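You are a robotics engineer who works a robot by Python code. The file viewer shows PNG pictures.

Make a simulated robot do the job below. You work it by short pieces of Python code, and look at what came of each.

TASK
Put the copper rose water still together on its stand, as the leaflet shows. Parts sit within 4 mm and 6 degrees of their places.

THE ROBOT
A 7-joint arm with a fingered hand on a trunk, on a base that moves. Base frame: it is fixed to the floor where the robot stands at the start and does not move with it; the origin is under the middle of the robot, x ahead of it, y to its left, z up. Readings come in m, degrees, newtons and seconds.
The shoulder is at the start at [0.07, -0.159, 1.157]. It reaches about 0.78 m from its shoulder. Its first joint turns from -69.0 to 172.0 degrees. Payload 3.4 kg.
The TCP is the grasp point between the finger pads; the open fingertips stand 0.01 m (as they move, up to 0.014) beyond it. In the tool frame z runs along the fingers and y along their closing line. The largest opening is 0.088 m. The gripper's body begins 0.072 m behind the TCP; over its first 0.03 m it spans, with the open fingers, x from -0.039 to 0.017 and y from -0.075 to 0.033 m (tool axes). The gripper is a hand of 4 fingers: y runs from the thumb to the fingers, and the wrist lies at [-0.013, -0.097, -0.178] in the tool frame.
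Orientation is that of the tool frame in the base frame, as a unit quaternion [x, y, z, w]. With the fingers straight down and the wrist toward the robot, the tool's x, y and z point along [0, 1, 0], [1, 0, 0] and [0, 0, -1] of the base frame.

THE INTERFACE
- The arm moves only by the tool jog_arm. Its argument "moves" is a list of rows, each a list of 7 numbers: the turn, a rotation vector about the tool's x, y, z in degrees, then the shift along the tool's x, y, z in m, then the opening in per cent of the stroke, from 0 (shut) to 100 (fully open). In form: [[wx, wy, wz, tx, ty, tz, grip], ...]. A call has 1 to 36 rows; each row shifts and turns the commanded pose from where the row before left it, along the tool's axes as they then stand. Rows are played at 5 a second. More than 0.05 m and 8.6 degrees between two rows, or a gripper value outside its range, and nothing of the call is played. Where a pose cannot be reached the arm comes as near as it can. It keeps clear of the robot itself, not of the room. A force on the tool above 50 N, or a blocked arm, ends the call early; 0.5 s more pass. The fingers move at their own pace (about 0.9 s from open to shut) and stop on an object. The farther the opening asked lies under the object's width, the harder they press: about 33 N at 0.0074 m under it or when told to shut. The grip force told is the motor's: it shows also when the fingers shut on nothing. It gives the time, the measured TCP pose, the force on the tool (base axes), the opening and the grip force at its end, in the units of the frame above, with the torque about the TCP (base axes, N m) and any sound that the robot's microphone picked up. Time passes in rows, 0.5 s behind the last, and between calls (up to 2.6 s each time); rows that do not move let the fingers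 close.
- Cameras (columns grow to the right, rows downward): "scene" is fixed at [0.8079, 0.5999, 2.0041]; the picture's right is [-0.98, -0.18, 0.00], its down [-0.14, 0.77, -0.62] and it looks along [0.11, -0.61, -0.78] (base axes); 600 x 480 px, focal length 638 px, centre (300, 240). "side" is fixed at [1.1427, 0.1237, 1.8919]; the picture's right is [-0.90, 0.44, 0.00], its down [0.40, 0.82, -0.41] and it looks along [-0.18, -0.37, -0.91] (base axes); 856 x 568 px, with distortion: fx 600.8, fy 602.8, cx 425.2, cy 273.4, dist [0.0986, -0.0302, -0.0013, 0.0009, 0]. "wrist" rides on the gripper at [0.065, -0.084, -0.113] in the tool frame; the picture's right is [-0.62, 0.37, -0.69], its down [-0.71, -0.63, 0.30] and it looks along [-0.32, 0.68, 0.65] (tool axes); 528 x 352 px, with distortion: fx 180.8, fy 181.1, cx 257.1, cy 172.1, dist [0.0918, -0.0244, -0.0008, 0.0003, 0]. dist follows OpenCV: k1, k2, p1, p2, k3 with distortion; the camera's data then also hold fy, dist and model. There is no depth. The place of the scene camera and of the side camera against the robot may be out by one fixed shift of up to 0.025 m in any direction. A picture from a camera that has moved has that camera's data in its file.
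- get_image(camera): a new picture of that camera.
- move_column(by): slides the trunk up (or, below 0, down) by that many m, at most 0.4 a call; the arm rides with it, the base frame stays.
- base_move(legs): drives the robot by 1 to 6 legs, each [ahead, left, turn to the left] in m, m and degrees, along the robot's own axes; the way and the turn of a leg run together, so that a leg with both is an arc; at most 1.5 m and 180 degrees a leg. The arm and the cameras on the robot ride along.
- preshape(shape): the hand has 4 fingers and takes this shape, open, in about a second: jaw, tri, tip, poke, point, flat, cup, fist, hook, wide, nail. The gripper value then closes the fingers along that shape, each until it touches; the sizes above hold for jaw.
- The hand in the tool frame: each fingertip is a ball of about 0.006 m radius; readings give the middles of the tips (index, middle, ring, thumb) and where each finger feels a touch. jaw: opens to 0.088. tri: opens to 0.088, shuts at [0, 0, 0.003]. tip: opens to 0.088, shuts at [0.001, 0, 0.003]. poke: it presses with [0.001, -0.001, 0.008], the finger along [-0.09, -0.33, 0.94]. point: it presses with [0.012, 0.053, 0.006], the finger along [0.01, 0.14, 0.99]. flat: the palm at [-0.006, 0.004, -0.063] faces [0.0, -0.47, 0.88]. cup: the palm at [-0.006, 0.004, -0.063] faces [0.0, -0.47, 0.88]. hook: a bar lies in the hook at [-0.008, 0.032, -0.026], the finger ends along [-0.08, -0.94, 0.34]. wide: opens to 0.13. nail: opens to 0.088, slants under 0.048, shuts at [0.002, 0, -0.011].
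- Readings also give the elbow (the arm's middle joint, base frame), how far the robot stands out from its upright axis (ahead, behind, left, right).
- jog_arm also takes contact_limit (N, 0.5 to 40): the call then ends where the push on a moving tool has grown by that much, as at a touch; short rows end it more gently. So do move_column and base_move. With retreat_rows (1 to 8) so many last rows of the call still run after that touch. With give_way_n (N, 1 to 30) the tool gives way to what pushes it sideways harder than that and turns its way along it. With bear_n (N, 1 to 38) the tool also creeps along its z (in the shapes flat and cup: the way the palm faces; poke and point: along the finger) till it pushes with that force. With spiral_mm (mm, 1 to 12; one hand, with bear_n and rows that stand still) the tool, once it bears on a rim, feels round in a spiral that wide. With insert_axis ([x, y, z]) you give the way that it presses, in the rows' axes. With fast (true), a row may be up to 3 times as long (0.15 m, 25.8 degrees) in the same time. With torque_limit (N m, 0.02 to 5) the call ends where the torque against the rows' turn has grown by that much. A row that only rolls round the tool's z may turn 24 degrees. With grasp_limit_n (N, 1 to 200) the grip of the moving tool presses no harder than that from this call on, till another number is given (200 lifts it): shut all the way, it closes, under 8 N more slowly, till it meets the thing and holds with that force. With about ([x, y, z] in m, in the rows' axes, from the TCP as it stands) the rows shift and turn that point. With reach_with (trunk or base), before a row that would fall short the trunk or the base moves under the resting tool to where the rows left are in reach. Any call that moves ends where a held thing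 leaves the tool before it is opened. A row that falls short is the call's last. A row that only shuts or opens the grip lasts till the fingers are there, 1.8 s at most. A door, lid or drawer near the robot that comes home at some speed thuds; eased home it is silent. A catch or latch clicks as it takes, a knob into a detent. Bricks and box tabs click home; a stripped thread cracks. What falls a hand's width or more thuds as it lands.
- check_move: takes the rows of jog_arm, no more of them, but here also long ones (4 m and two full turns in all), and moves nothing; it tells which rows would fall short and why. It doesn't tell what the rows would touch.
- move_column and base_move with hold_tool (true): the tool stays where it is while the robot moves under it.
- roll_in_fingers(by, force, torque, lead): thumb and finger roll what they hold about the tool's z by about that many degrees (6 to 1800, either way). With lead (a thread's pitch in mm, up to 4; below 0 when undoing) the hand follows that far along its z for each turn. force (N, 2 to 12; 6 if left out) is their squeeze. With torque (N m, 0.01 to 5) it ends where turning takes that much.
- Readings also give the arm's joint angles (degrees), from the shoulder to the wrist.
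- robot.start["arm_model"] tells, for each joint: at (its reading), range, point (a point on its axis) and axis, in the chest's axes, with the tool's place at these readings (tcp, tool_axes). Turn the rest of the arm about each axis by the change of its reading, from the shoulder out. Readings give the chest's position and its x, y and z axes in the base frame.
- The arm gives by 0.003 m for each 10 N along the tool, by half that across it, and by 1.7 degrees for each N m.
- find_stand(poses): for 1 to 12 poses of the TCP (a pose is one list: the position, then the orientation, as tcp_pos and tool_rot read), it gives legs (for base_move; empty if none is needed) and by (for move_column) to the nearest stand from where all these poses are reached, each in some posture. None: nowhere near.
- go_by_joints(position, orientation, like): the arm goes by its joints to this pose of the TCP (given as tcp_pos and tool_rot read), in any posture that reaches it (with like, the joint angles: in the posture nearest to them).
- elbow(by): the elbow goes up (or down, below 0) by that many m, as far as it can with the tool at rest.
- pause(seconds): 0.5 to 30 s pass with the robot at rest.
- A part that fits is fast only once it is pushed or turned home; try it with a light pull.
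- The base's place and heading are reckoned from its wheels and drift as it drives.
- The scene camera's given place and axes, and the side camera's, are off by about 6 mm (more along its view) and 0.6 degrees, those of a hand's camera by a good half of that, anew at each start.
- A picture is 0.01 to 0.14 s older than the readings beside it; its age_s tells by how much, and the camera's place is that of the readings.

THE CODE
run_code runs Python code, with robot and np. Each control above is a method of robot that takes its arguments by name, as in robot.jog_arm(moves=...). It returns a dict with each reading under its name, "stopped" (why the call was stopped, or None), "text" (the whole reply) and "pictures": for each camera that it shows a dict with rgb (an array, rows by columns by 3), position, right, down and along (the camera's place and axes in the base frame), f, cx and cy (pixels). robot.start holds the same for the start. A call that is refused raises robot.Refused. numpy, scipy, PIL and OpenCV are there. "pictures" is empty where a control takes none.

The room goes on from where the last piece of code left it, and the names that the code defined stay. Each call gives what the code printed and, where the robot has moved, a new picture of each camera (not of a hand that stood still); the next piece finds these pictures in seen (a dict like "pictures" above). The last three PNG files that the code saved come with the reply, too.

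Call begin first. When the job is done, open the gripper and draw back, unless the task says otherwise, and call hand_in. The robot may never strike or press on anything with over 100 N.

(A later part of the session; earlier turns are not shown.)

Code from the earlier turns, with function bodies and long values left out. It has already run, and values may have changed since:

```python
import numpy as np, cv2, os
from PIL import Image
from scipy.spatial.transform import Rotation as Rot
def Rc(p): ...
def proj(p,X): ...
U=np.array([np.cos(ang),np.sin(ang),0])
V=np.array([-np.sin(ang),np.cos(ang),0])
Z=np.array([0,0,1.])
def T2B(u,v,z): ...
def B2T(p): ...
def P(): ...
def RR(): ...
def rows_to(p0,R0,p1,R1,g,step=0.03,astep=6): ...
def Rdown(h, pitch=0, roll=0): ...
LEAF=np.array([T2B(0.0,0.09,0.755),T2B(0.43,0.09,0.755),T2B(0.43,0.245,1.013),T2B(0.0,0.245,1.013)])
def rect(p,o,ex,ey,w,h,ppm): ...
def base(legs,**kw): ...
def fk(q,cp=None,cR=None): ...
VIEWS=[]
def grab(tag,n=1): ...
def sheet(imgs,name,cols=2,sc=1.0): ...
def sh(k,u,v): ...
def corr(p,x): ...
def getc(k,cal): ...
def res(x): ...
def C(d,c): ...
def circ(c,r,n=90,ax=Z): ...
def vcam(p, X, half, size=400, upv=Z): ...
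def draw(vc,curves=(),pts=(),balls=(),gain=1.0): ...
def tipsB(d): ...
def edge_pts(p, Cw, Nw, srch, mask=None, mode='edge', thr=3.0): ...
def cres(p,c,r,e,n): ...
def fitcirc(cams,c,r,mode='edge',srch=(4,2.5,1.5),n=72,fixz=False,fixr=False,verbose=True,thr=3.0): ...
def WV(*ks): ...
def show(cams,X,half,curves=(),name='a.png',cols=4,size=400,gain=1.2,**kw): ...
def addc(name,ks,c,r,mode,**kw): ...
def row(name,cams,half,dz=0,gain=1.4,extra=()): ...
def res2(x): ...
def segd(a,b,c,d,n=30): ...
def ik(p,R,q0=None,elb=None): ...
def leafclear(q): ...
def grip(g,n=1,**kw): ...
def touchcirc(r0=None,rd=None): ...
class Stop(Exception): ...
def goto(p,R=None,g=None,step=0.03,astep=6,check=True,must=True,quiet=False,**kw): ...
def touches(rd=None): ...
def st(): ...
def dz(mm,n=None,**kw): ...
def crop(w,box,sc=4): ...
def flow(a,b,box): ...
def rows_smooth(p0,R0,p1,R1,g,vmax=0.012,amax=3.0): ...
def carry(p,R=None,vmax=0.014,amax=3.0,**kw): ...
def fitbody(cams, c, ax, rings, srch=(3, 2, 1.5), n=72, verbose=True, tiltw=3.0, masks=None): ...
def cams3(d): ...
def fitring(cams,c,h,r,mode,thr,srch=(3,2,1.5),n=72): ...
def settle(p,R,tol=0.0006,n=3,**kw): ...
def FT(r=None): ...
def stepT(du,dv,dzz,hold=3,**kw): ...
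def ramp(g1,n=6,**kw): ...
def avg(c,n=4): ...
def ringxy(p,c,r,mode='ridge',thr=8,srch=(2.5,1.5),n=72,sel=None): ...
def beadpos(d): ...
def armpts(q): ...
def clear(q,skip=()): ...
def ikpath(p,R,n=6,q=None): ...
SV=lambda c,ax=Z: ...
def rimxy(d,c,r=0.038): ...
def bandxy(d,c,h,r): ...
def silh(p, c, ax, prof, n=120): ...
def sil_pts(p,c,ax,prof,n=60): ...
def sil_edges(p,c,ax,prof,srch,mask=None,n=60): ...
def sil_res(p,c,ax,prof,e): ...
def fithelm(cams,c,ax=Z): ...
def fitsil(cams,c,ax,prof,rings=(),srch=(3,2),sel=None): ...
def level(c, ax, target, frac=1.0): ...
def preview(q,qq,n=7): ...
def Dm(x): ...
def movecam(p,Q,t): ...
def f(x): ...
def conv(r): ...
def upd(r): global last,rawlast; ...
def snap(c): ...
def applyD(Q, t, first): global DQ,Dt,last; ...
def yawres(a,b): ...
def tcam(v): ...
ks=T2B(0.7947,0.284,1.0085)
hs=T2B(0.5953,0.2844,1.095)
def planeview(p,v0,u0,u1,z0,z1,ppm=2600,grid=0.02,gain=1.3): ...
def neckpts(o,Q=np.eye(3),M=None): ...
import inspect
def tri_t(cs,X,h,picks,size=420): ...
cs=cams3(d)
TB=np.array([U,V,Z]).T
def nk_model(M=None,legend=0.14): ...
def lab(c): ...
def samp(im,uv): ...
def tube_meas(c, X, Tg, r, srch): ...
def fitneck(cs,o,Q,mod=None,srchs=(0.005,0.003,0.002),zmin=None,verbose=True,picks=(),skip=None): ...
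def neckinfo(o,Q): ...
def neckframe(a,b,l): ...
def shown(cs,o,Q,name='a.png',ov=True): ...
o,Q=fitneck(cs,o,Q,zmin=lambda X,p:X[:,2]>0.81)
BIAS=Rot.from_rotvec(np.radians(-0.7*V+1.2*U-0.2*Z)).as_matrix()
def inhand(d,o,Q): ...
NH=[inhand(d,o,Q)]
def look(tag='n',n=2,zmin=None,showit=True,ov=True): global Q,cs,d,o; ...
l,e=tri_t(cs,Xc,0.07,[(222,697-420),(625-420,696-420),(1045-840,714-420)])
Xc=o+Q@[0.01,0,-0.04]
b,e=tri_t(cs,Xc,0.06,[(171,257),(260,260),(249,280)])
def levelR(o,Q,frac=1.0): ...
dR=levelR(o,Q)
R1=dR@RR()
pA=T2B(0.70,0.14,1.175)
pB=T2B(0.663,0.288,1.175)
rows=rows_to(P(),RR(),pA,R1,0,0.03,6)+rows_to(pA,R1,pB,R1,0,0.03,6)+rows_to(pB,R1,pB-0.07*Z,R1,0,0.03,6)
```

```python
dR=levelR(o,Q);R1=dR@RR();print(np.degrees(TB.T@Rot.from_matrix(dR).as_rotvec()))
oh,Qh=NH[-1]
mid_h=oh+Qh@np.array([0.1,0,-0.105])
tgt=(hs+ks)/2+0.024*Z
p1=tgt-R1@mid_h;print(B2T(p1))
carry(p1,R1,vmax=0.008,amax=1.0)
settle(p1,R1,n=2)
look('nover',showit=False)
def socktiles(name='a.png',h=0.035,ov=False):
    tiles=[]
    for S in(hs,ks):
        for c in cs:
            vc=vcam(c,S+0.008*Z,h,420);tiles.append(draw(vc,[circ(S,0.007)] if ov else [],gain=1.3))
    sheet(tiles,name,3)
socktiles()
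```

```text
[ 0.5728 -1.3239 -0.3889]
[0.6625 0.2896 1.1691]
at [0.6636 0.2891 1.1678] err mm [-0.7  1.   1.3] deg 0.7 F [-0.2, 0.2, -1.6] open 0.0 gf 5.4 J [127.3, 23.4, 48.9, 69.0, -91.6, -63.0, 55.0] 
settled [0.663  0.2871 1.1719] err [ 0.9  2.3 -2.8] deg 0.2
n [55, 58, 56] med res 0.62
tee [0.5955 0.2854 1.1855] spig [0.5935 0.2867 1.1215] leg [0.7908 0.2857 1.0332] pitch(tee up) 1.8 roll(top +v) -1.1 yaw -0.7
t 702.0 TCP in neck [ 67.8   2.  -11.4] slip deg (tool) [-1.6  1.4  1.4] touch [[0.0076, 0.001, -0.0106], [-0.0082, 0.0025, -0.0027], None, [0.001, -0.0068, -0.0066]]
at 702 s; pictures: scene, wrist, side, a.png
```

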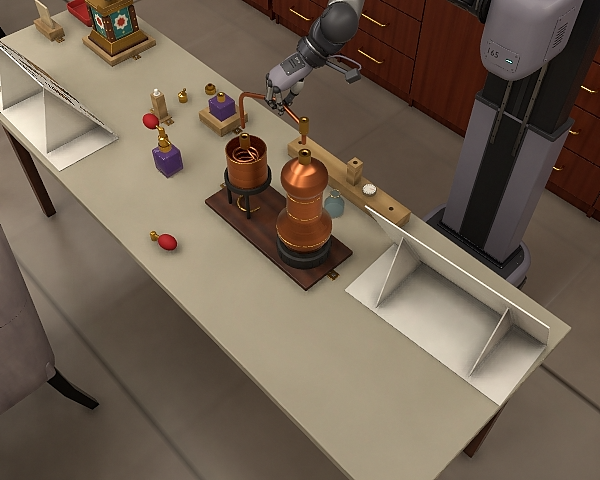

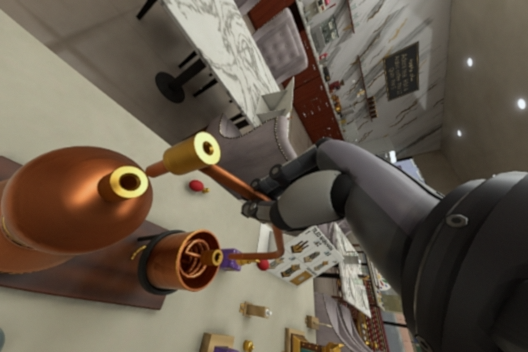

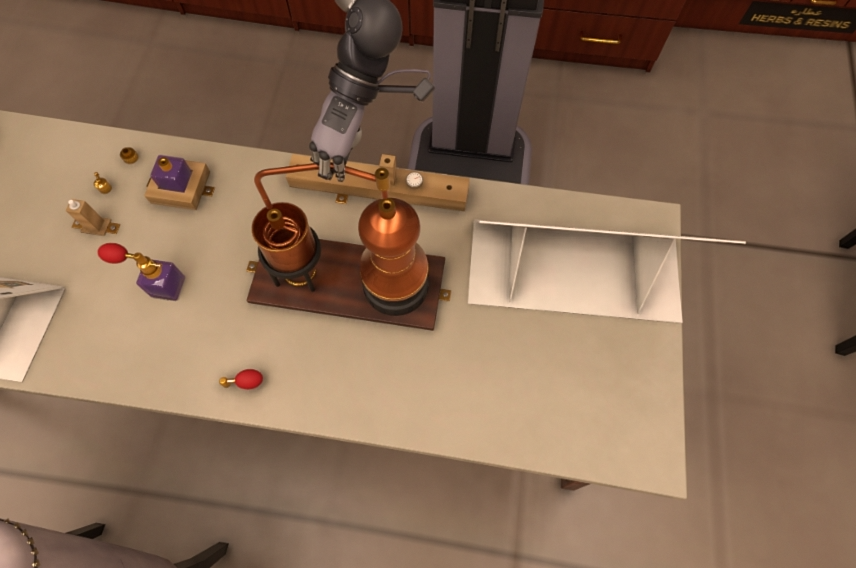

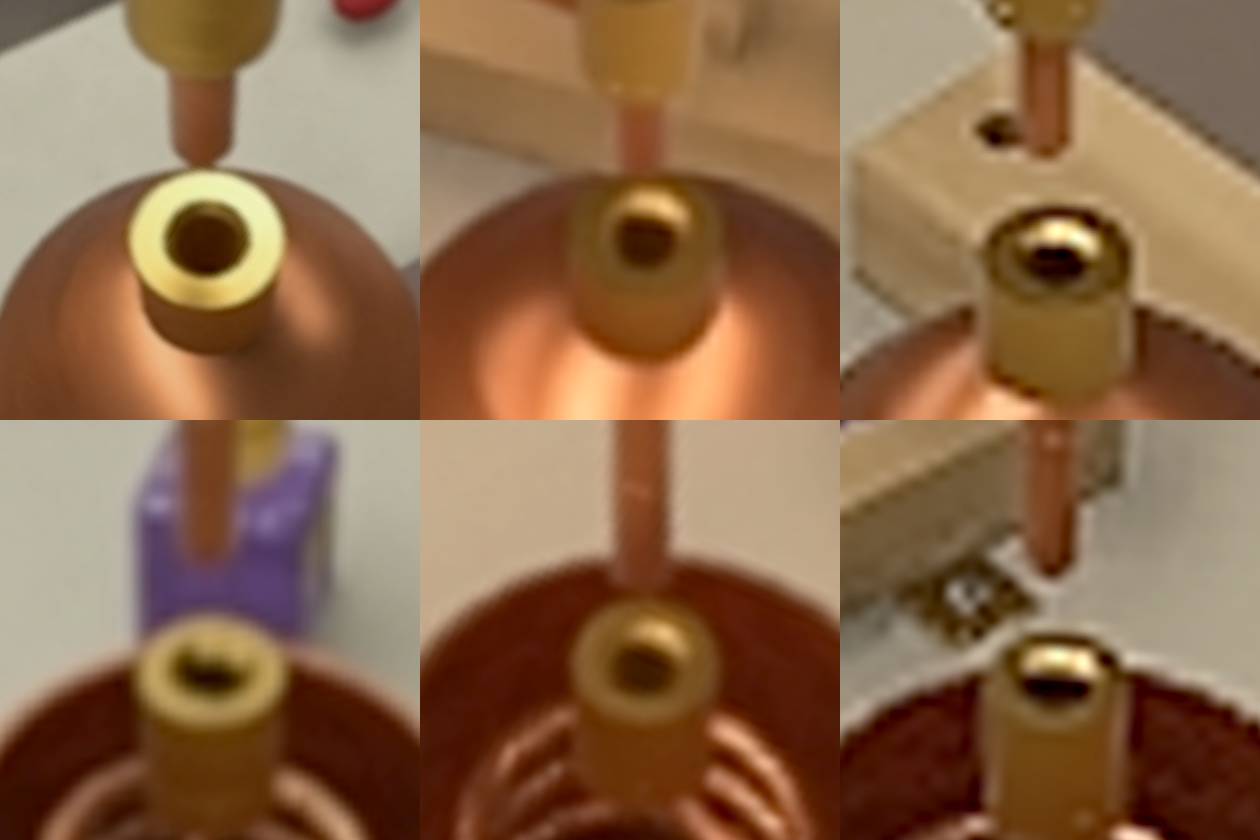

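```python
def relp(S,sock,tip,h=0.035):
    A,e1=tri_t(cs,S+0.008*Z,h,sock);B,e2=tri_t(cs,S+0.008*Z,h,tip);print('sock',B2T(A),e1,'tip-sock mm',(TB.T@(B-A)*1000).round(1),e2);return B-A
relp(hs,[(207,238),(226,232),(217,252)],[(202,145),(221,160),(205,145)])
relp(ks,[(212,250),(226,240),(217,257)],[(210,135),(221,153),(211,145)])
R1=RR().copy();p1=P().copy()
carry(p1-0.017*Z-0.0008*V+0.0003*U,R1,vmax=0.003,amax=1.0)
look('nover2',showit=False);socktiles()
```

```text
sock [0.5936 0.2837 1.0947] [0.7 1.  0.7] tip-sock mm [ 0.4  2.4 26.3] [1.  1.2 1. ]
sock [0.7926 0.2834 1.0082] [0.8 0.7 0.9] tip-sock mm [ 0.9  0.4 25.2] [0.7 1.1 1.4]
at [0.6636 0.287  1.1539] err mm [-0.9 -0.7  1.1] deg 0.1 F [0.3, 0.2, -1.4] open 0.0 gf 4.4 J [127.4, 24.4, 47.6, 71.8, -92.7, -61.1, 57.9] 
n [54, 54, 53] med res 0.78
tee [0.5964 0.2843 1.1677] spig [0.5943 0.2849 1.1037] leg [0.7915 0.2832 1.0152] pitch(tee up) 1.9 roll(top +v) -0.6 yaw -0.7
t 704.7 TCP in neck [ 66.7   3.5 -12.6] slip deg (tool) [ 0.6 -0.1 -0.1] touch [[0.0068, 0.0015, -0.0107], [-0.008, 0.002, -0.0026], None, [0.0011, -0.0075, -0.0069]]
at 705 s; pictures: scene, wrist, side, a.png
```

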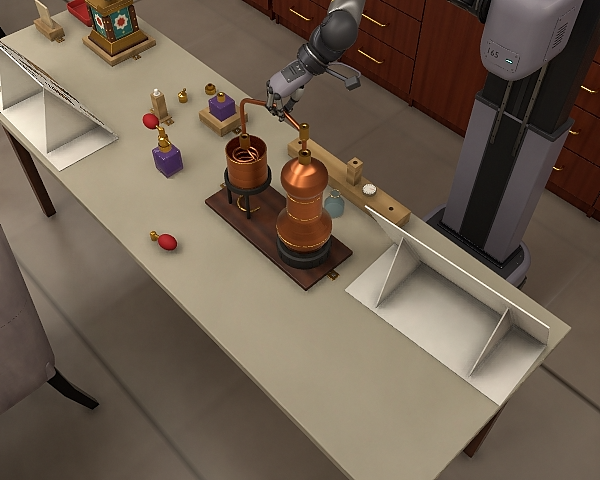

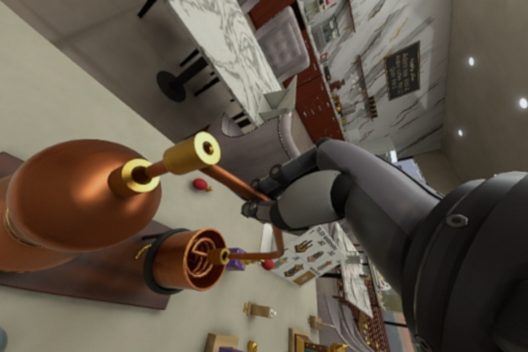

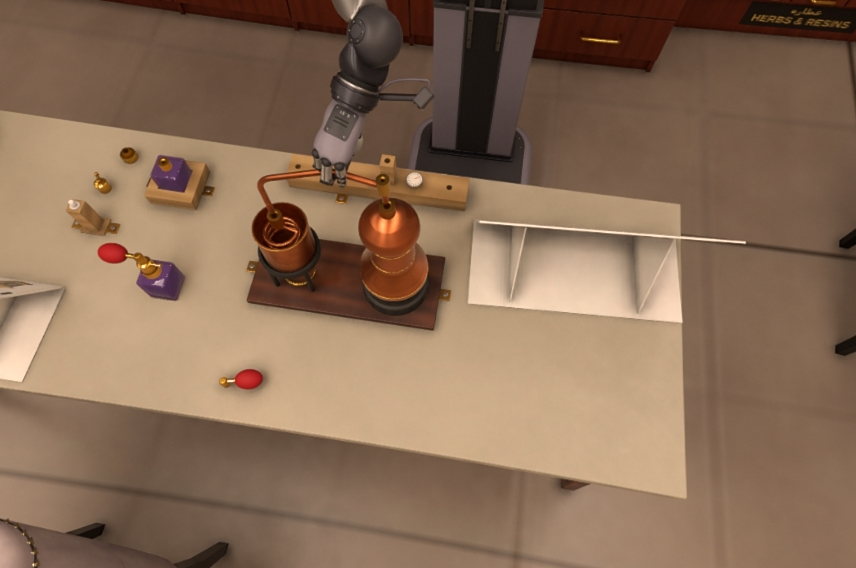

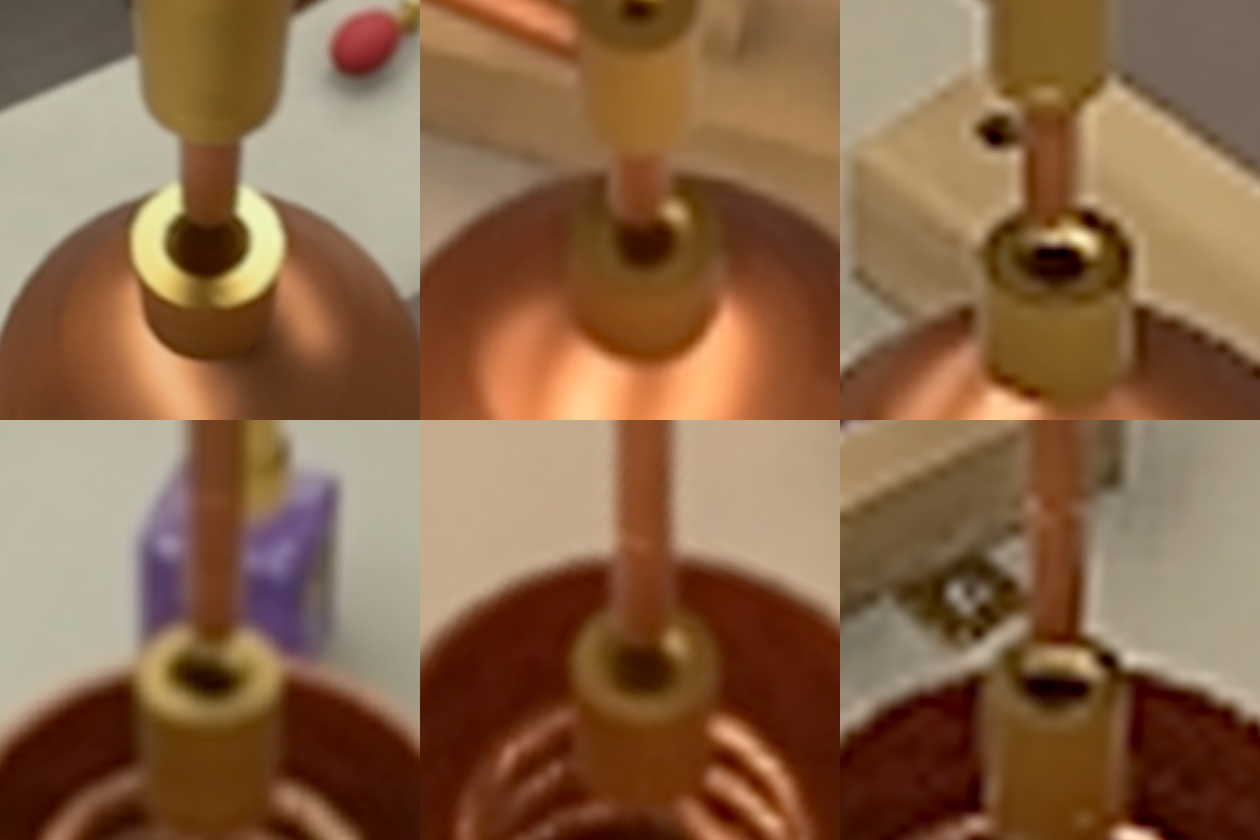

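```python
p2=P().copy()-0.0005*U
def lowerto(p2,zs,fmax=1.5):
    for z in zs:
        e=p2-P();stepT(np.clip(e@U*1000,-1,1)*0.6,np.clip(e@V*1000,-1,1)*0.6,(z-P()[2])*1000,hold=2)
        if FT()[0][2]>fmax: print('force');break
lowerto(p2,p2[2]-np.arange(1,7)*0.003,0.8)
look('nin1',showit=False,zmin=lambda X,p:np.where(p[:,0]<0.005,X[:,2]>1.10,X[:,2]>1.015));socktiles()
```

```text
[0.6645 0.2873 1.15  ] [ 0.5  0.  -1. ] [0.02 0.02 0.02] 
[0.6636 0.2875 1.1468] [ 0.4 -0.1 -0.9] [-0.01  0.04  0.02] 
[0.6627 0.2873 1.1436] [-0.4  0.3 -0.8] [ 0.01 -0.01  0.01] 
[0.6627 0.287  1.1408] [-0.2 -0.1 -0.7] [-0.01  0.02 -0.01] 
[0.6627 0.2865 1.1373] [-0.2  0.2 -0.9] [-0.01  0.05 -0.02] 
[0.6605 0.2878 1.1352] [ 0.3  0.1 -0.7] [-0.    0.04  0.  ] 
n [48, 52, 44] med res 0.61
tee [0.5944 0.2837 1.1513] spig [0.5927 0.2835 1.0873] leg [0.7904 0.2823 0.9999] pitch(tee up) 1.6 roll(top +v) 0.2 yaw -0.3
t 709.5 TCP in neck [ 66.4   4.4 -14.4] slip deg (tool) [ 0.1 -0.6 -0.7] touch [[0.0076, 0.0012, -0.0098], [-0.0079, 0.0017, -0.0034], None, [0.0011, -0.0073, -0.0072]]
at 710 s; pictures: scene, wrist, side, a.png
```

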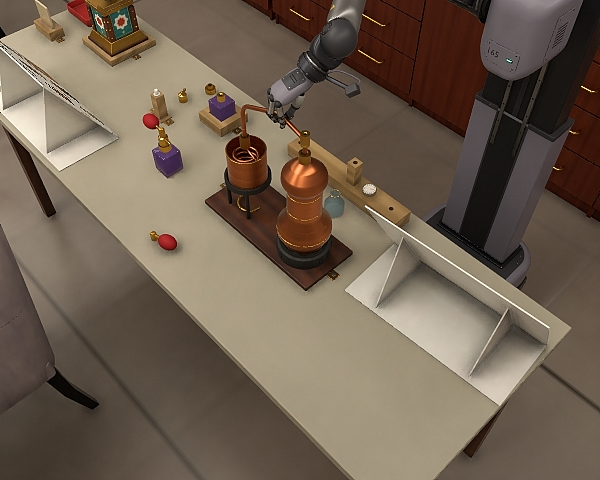

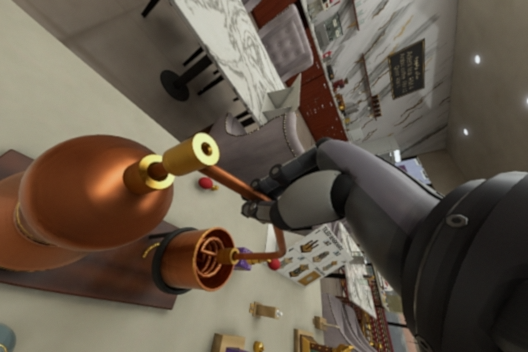

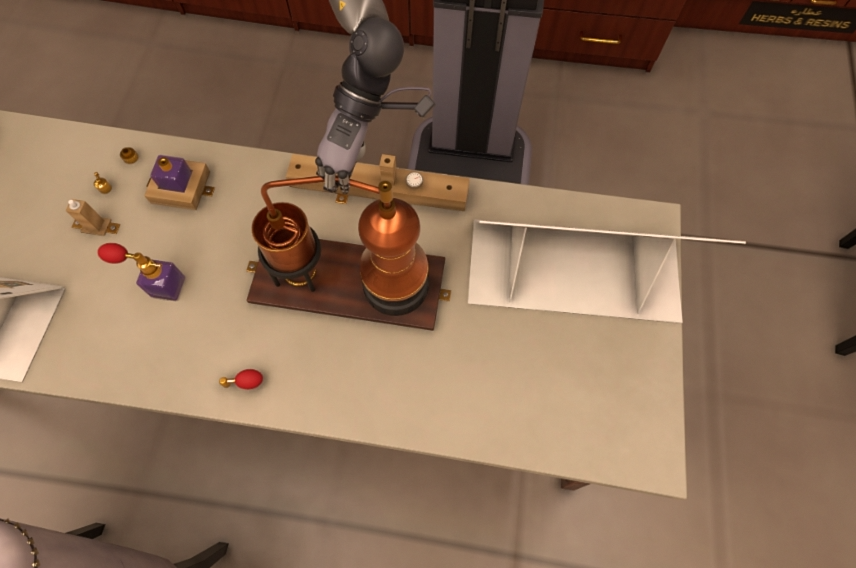

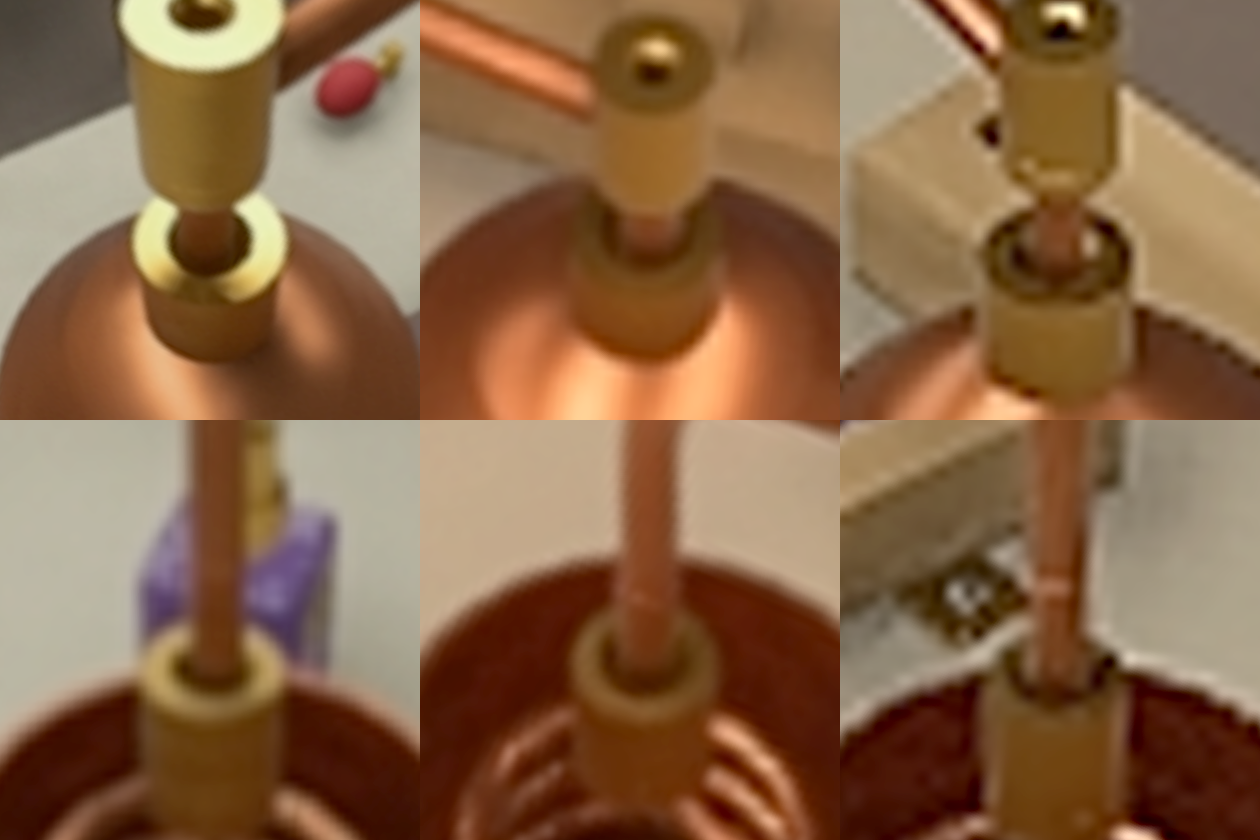

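```python
p2=T2B(0.662,0.2875,1.135)
lowerto(p2,1.135-np.arange(1,12)*0.0025,0.5)
upd(robot.pause(seconds=1));print(FT())
look('nin2',showit=False,zmin=lambda X,p:np.where(p[:,0]<0.005,X[:,2]>1.10,X[:,2]>1.015));socktiles()
```

```text
[0.6625 0.2864 1.1338] [-0.1 -0.4 -0.8] [-0.01  0.02  0.  ] 
[0.6611 0.2873 1.1288] [ 0.2 -0.  -1.1] [ 0.    0.01 -0.03] 
[0.6631 0.2876 1.1276] [-0.  -0.4 -1.5] [0.01 0.06 0.  ] 
[0.6626 0.2882 1.1262] [ 0.2  0.4 -1. ] [-0.01  0.04 -0.01] 
[0.661  0.2867 1.1216] [ 0.5  0.1 -1.2] [0.02 0.05 0.01] 
[0.6606 0.287  1.1215] [ 0.2 -0.3 -0.1] [ 0.    0.03 -0.03] 
[0.6622 0.2887 1.1166] [ 0.4 -0.5  1.3] [-0.01  0.01 -0.01] 
force
(array([0.1, 0.1, 1.4]), array([ 0.  ,  0.03, -0.06]))
n [43, 48, 46] med res 0.95
tee [0.5945 0.2846 1.1356] spig [0.5931 0.2834 1.0716] leg [0.7913 0.2821 0.9853] pitch(tee up) 1.2 roll(top +v) 1.1 yaw 0.1
t 716.0 TCP in neck [ 68.1   4.3 -17.6] slip deg (tool) [ 0.7 -0.5 -0.6] touch [[0.0066, 0.0009, -0.0127], None, None, [0.001, -0.0047, -0.0038]]
at 716 s; pictures: scene, wrist, side, a.png
```

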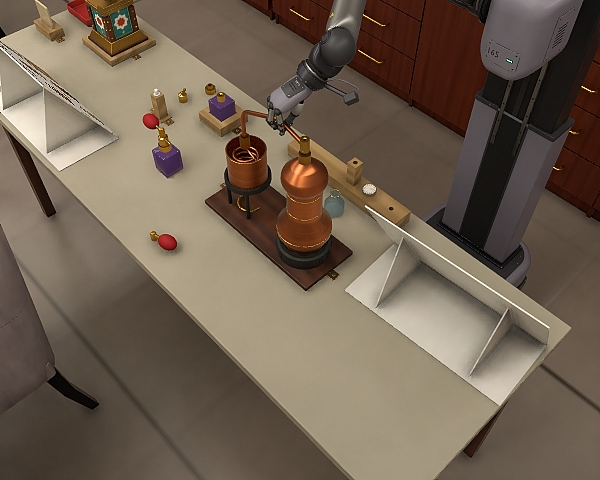

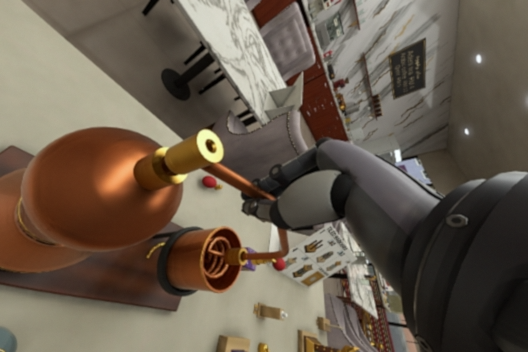

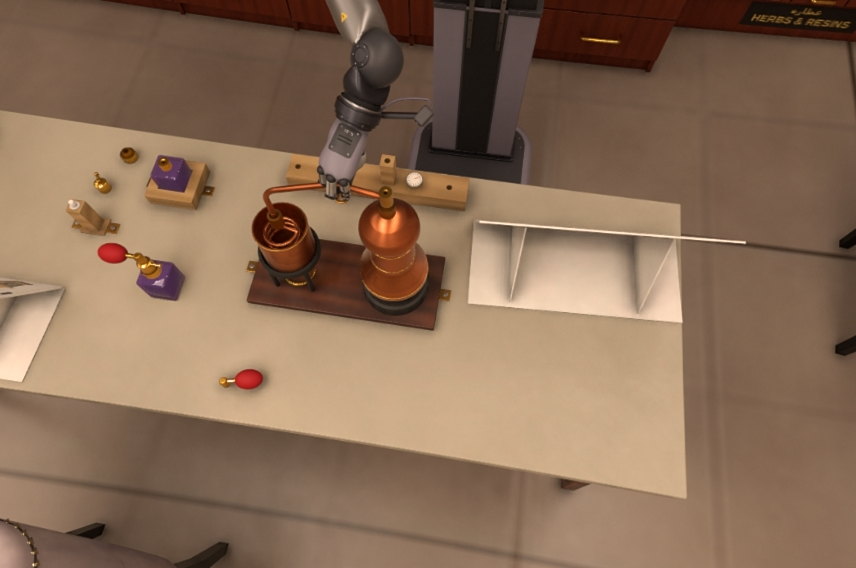

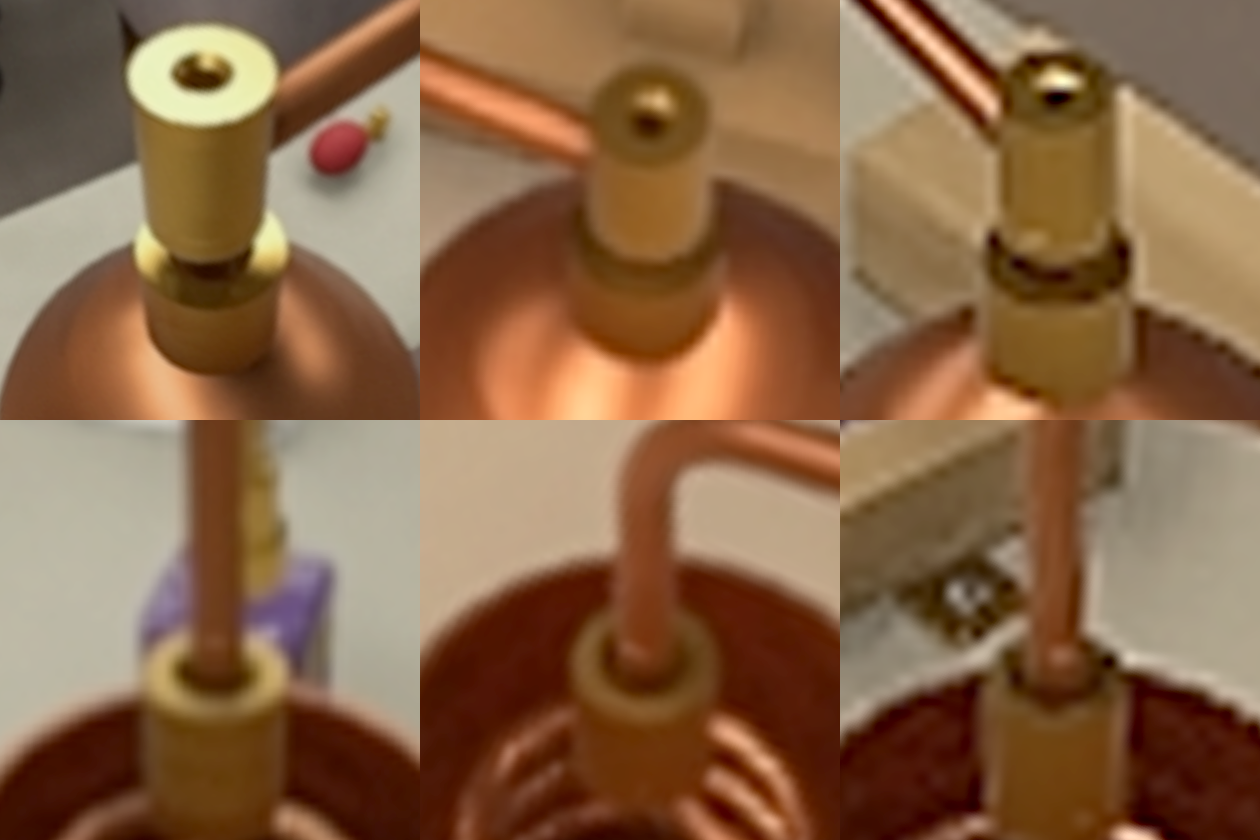

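```python
stepT(0,-0.3,1.5,hold=2)
ramp(20,5);ramp(40,4)
look('nrel',showit=False,zmin=lambda X,p:np.where(p[:,0]<0.005,X[:,2]>1.10,X[:,2]>1.015));socktiles()
```

```text
[0.6618 0.2892 1.1168] [ 0.1 -0.  -0.4] [0.01 0.01 0.  ] 
t 719.7 [0.6626 0.2874 1.1176] F [-0.06, -0.11, 0.05] M [-0.02, 0.02, -0.02] open 0.0154 gf 0.0 
  tips [[0.008, 0.0145, 0.0039], [-0.0087, 0.0148, 0.0046], [-0.0209, -0.0062, -0.0477], [0.0005, -0.0145, 0.0028]] 
  touch None 
t 722.3 [0.6626 0.2874 1.1176] F [-0.08, 0.05, -0.11] M [0.01, 0.01, -0.01] open 0.0318 gf 0.0 
  tips [[0.0078, 0.0241, 0.0046], [-0.0075, 0.0236, 0.0037], [-0.0209, -0.0062, -0.0477], [-0.0011, -0.0245, 0.0025]] 
  touch None 
n [30, 46, 45] med res 0.94
tee [0.5942 0.2849 1.1359] spig [0.5927 0.2841 1.0719] leg [0.7906 0.2845 0.9851] pitch(tee up) 1.4 roll(top +v) 0.7 yaw 0.4
t 722.8 TCP in neck [ 68.8   2.3 -16.6] slip deg (tool) [-0.4  0.3 -0.2] touch None
at 723 s; pictures: scene, wrist, side, a.png
```

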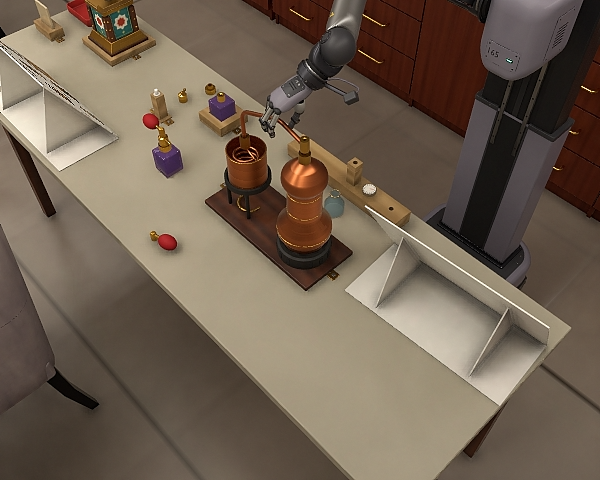

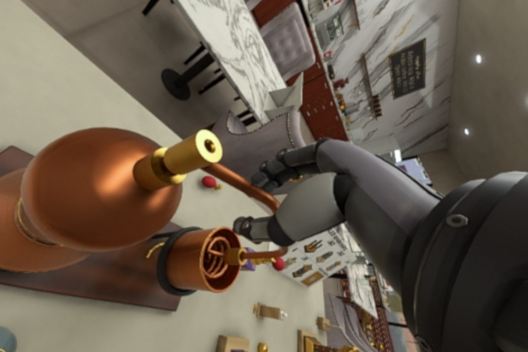

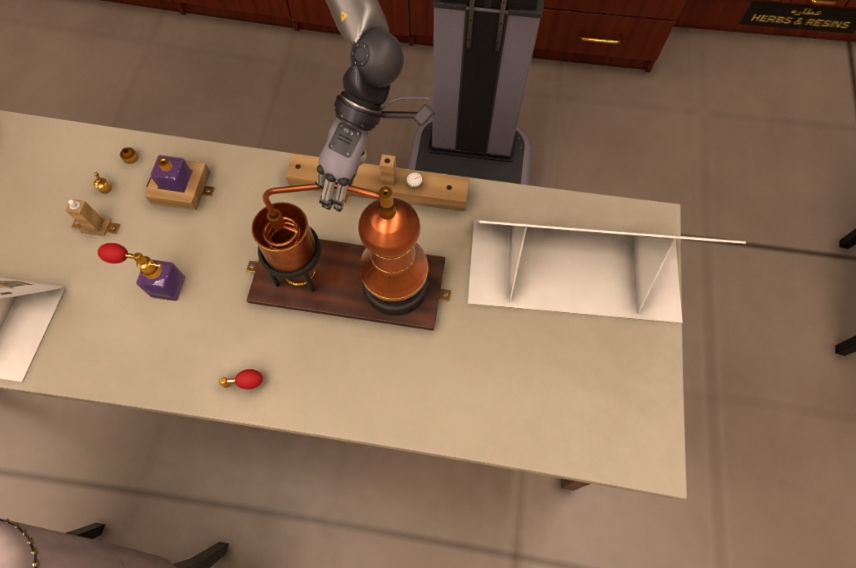

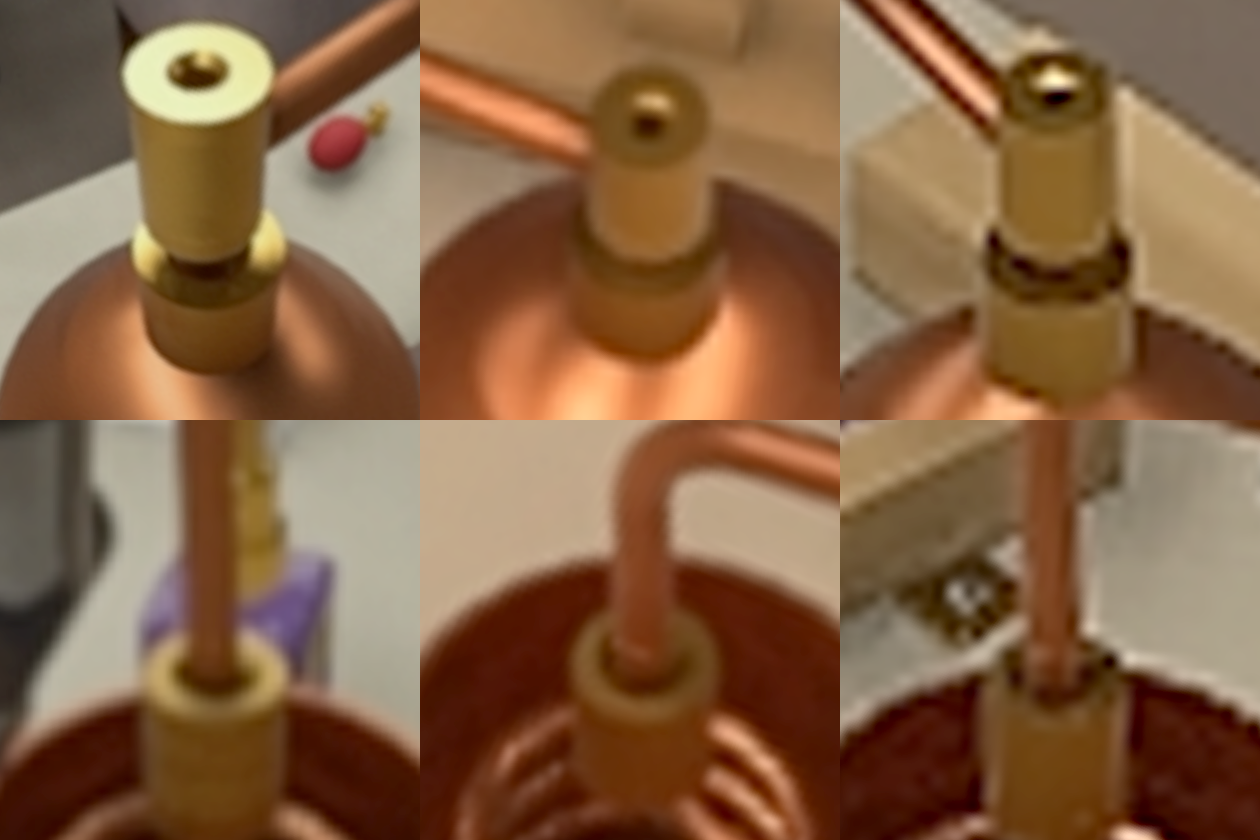

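```python
NKo,NKQ=o.copy(),Q.copy()
goto(P()-0.045*RR()[:,2],step=0.006)
TV=[]
TV.append(grab('tee',2))
for p,R in [(T2B(0.62,0.275,1.185),Rdown(54.9)),(T2B(0.594,0.285,1.185),Rdown(54.9)),(T2B(0.594,0.285,1.185),Rdown(25))]:
    goto(p,R,step=0.012,astep=4);TV.append(grab('tee',2))
X=T2B(0.594,0.2845,1.135)
sheet([draw(vcam(C(v,'wrist'),X,0.025,400),gain=1.1) for v in TV]+[draw(vcam(C(TV[0],c),X,0.025,400),gain=1.2) for c in('side','scene')],'a.png',3)
print([(i,v['tag']) for i,v in enumerate(VIEWS)][:30])
```

```text
at [0.6522 0.2848 1.1613] err mm [ 1.3 -0.8  0.4] deg 0.0 stop None F [0.0, 0.1, 0.5] 
at [0.62   0.2752 1.1854] err mm [-0.1 -0.1 -0.4] deg 0.2 stop None F [-0.3, -0.6, 0.0] 
at [0.5939 0.2854 1.1835] err mm [-0.2 -0.3  1.5] deg 0.4 stop None F [0.0, 0.7, 0.2] 
at [0.5938 0.2852 1.1863] err mm [ 0.  -0.2 -1.3] deg 0.5 stop None F [-0.4, -0.7, 0.1] 
[(0, 's'), (1, 's'), (2, 's'), (3, 's'), (4, 's'), (5, 's'), (6, 's'), (7, 's'), (8, 's'), (9, 's'), (10, 's'), (11, 's'), (12, 'pot'), (13, 'pot'), (14, 'pot'), (15, 'potslip'), (16, 'pot'), (17, 'pot'), (18, 'potgrip'), (19, 'potover'), (20, 'pot on'), (21, 'pot on'), (22, 'pot on'), (23, 'pot on'), (24, 'pot on'), (25, 'pot on'), (26, 'x'), (27, 'x'), (28, 'x'), (29, 'pot on')]
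at 732 s; pictures: scene, wrist, side, a.png
```

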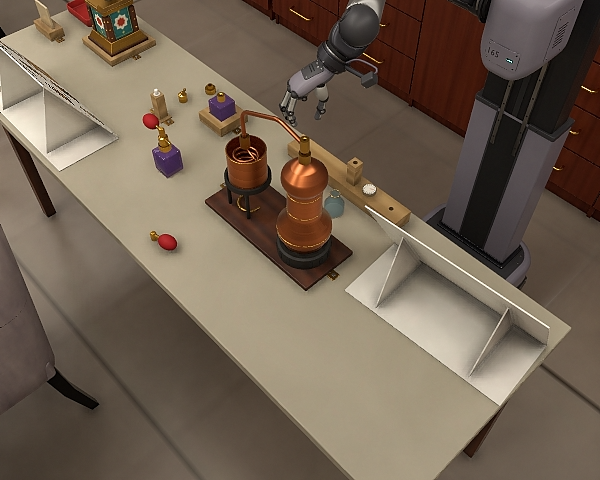

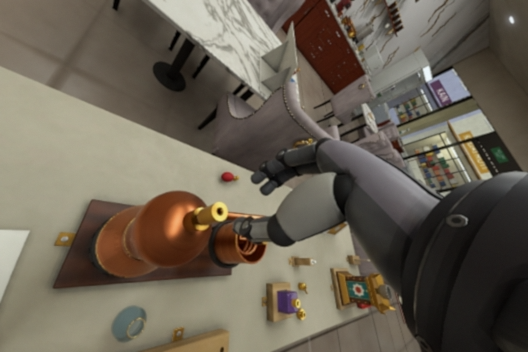

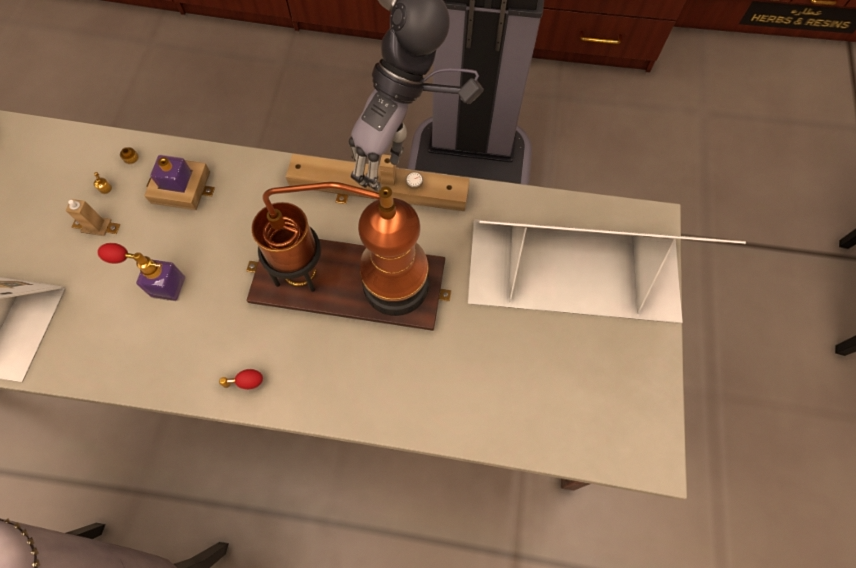

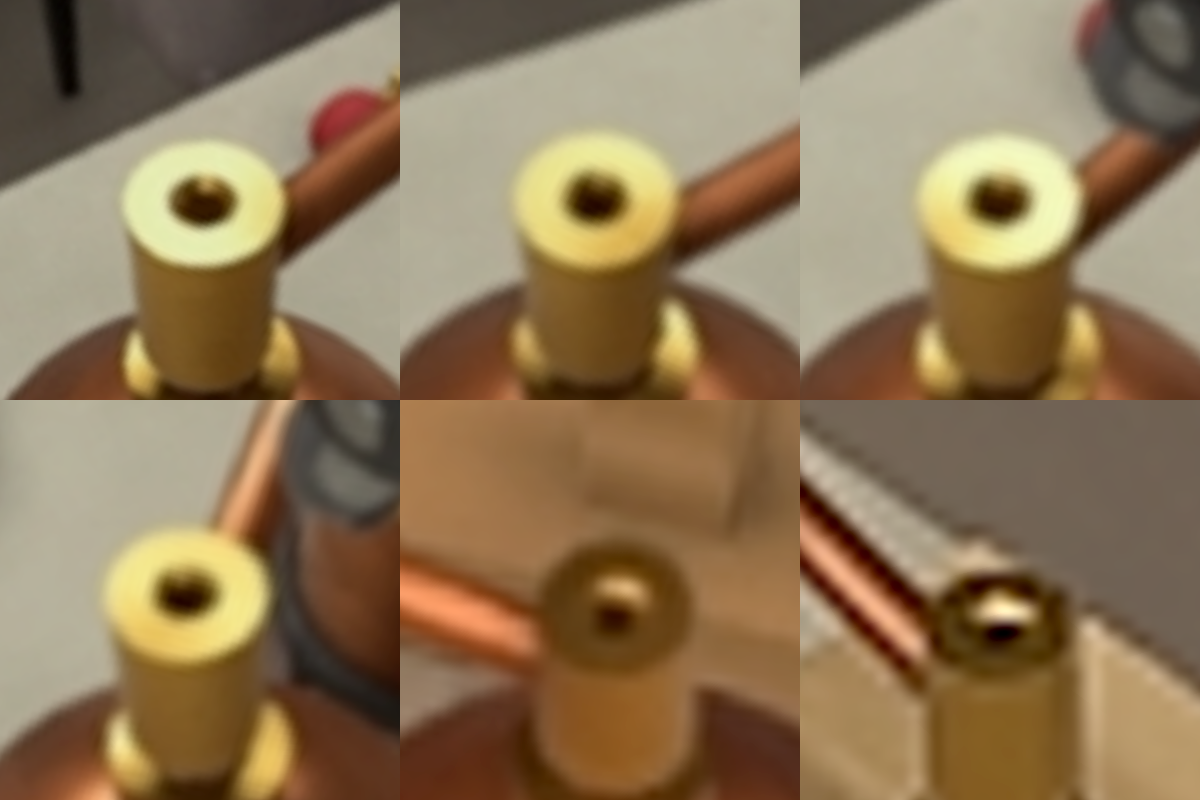

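```python
import os,glob
cw=[C(v,'wrist') for v in TV]
th,e=tri_t(cw,X,0.025,[(203,201),(195,198),(199,200),(187,194)],400);print(B2T(th),e)
th2,e=tri_t(cw+[C(TV[0],'side'),C(TV[0],'scene')],X,0.025,[(203,201),(195,198),(199,200),(187,194),(215,207),(200,220)],400);print(B2T(th2),e)
print(os.getcwd(),glob.glob('*.png'))
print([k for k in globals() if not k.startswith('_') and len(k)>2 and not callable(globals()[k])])
```

```text
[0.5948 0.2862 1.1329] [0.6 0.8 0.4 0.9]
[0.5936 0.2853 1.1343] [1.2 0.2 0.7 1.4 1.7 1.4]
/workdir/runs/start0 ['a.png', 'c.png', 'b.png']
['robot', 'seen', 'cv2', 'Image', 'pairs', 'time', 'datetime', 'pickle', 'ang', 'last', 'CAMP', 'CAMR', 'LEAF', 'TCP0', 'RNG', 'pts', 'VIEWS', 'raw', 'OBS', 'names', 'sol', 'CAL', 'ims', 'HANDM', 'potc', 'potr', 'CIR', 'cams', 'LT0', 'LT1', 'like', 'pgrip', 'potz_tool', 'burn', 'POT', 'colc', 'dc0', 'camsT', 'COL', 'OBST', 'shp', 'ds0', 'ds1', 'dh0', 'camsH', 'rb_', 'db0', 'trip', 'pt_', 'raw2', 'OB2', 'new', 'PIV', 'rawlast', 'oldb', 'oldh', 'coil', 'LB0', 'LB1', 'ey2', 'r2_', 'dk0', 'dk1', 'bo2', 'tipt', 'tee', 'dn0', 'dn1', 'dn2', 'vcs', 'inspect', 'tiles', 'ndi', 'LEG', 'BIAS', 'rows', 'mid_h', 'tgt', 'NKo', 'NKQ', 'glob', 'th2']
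at 732 s; pictures: none, as the robot has not moved
```

```python
print(type(LEAF), len(LEAF) if hasattr(LEAF,'__len__') else '')
try:
    for x in (LEAF if isinstance(LEAF,(list,tuple)) else [LEAF]): print(type(x), x.keys() if isinstance(x,dict) else getattr(x,'shape',x))
except Exception as ex: print(ex)
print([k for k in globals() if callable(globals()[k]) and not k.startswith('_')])
```

```text
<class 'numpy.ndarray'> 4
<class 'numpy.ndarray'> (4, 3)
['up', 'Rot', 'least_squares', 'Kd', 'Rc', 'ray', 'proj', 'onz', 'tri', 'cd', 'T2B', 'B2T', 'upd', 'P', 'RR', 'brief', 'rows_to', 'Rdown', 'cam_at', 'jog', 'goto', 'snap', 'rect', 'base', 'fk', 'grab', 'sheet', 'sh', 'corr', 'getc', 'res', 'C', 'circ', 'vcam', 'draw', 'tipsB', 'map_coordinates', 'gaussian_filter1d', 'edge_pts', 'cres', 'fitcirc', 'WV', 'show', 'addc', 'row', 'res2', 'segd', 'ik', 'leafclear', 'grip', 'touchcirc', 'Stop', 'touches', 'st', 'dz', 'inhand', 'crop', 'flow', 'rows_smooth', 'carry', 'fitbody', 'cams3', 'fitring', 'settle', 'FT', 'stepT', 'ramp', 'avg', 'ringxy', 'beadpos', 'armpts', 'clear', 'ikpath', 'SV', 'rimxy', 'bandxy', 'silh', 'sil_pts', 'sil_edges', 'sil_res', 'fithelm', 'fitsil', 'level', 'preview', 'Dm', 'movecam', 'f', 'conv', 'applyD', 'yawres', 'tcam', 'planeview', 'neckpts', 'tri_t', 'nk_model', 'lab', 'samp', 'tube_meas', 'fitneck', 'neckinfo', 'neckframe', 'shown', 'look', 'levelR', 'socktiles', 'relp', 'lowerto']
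at 732 s; pictures: none, as the robot has not moved
```

```python
print([B2T(x) for x in LEAF]);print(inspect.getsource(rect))
cand=[]
LC=LEAF.mean(0);nrm=np.cross(LEAF[1]-LEAF[0],LEAF[3]-LEAF[0]);nrm/=np.linalg.norm(nrm)
def scan(name,x,depth=0):
    if isinstance(x,dict):
        if 'rgb' in x and 'position' in x:
            if x['rgb'].shape[:2]==(352,528):
                uv=proj(x,LEAF);o_=np.array(x['position']);z=(LEAF-o_)@np.array(x['along'])
                if (z>0).all() and (uv>-10).all() and (uv[:,0]<540).all() and (uv[:,1]<362).all(): cand.append((cv2.contourArea(uv.astype(np.float32)),name,x))
        elif depth<3:
            for k,v in x.items(): scan(name+'.'+str(k),v,depth+1)
    elif isinstance(x,(list,tuple)) and depth<3:
        for i,v in enumerate(x): scan(name+'[%d]'%i,v,depth+1)
for k in list(globals()):
    if k not in('cand',) and not k.startswith('_'): scan(k,globals()[k])
cand.sort(key=lambda t:-t[0]);print([(round(a),n) for a,n,_ in cand[:12]])
x=cand[0][2]
Image.fromarray(vcam(x,LC,0.2,1000)['rgb']).save('a.png')
```

```text
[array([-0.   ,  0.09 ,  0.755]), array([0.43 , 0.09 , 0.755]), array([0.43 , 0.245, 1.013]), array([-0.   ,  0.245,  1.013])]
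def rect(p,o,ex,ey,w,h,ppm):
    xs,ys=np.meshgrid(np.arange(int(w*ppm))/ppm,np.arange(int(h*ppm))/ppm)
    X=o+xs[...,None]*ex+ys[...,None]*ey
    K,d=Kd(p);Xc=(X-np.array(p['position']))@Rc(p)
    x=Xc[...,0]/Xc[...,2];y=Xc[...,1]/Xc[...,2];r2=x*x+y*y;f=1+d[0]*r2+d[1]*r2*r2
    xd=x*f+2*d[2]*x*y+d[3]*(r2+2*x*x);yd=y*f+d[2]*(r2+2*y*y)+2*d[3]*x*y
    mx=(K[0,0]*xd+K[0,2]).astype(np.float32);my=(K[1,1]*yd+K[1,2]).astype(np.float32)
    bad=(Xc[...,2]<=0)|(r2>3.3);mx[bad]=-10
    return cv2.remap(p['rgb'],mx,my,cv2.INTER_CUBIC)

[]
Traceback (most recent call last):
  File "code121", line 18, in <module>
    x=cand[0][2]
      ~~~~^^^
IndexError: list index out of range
at 732 s; pictures: none, as the robot has not moved
```

```python
cand=[]
LC=T2B(0.25,0.17,0.89)
def scan(name,x,depth=0):
    if isinstance(x,dict):
        if 'rgb' in x and 'position' in x:
            if x['rgb'].shape[:2]==(352,528):
                uv=proj(x,LC)[0];o_=np.array(x['position']);z=(LC-o_)@np.array(x['along']);dist=np.linalg.norm(LC-o_)
                if z>0.6*dist and 20<uv[0]<508 and 20<uv[1]<332: cand.append((dist,name,x))
        elif depth<3:
            for k,v in x.items(): scan(name+'.'+str(k),v,depth+1)
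    elif isinstance(x,(list,tuple)) and depth<3:
        for i,v in enumerate(x): scan(name+'[%d]'%i,v,depth+1)
for k in list(globals()):
    if k not in('cand',) and not k.startswith('_'): scan(k,globals()[k])
cand.sort(key=lambda t:t[0]);print([(round(a,2),n,B2T(np.array(x['position']))) for a,n,x in cand[:12]])
if cand: sheet([vcam(x[2],LC,0.22,700)['rgb'] for x in cand[:4]],'a.png',2)
```

```text
[(np.float64(0.33), 'L1', array([ 0.1733, -0.116 ,  1.0262])), (np.float64(0.46), 's.pictures.wrist', array([ 0.0568, -0.1675,  1.1279])), (np.float64(0.46), 'W0', array([ 0.0568, -0.1675,  1.1279])), (np.float64(0.6), 'W1', array([ 0.5969, -0.1881,  1.2267]))]
at 732 s; pictures: a.png
```

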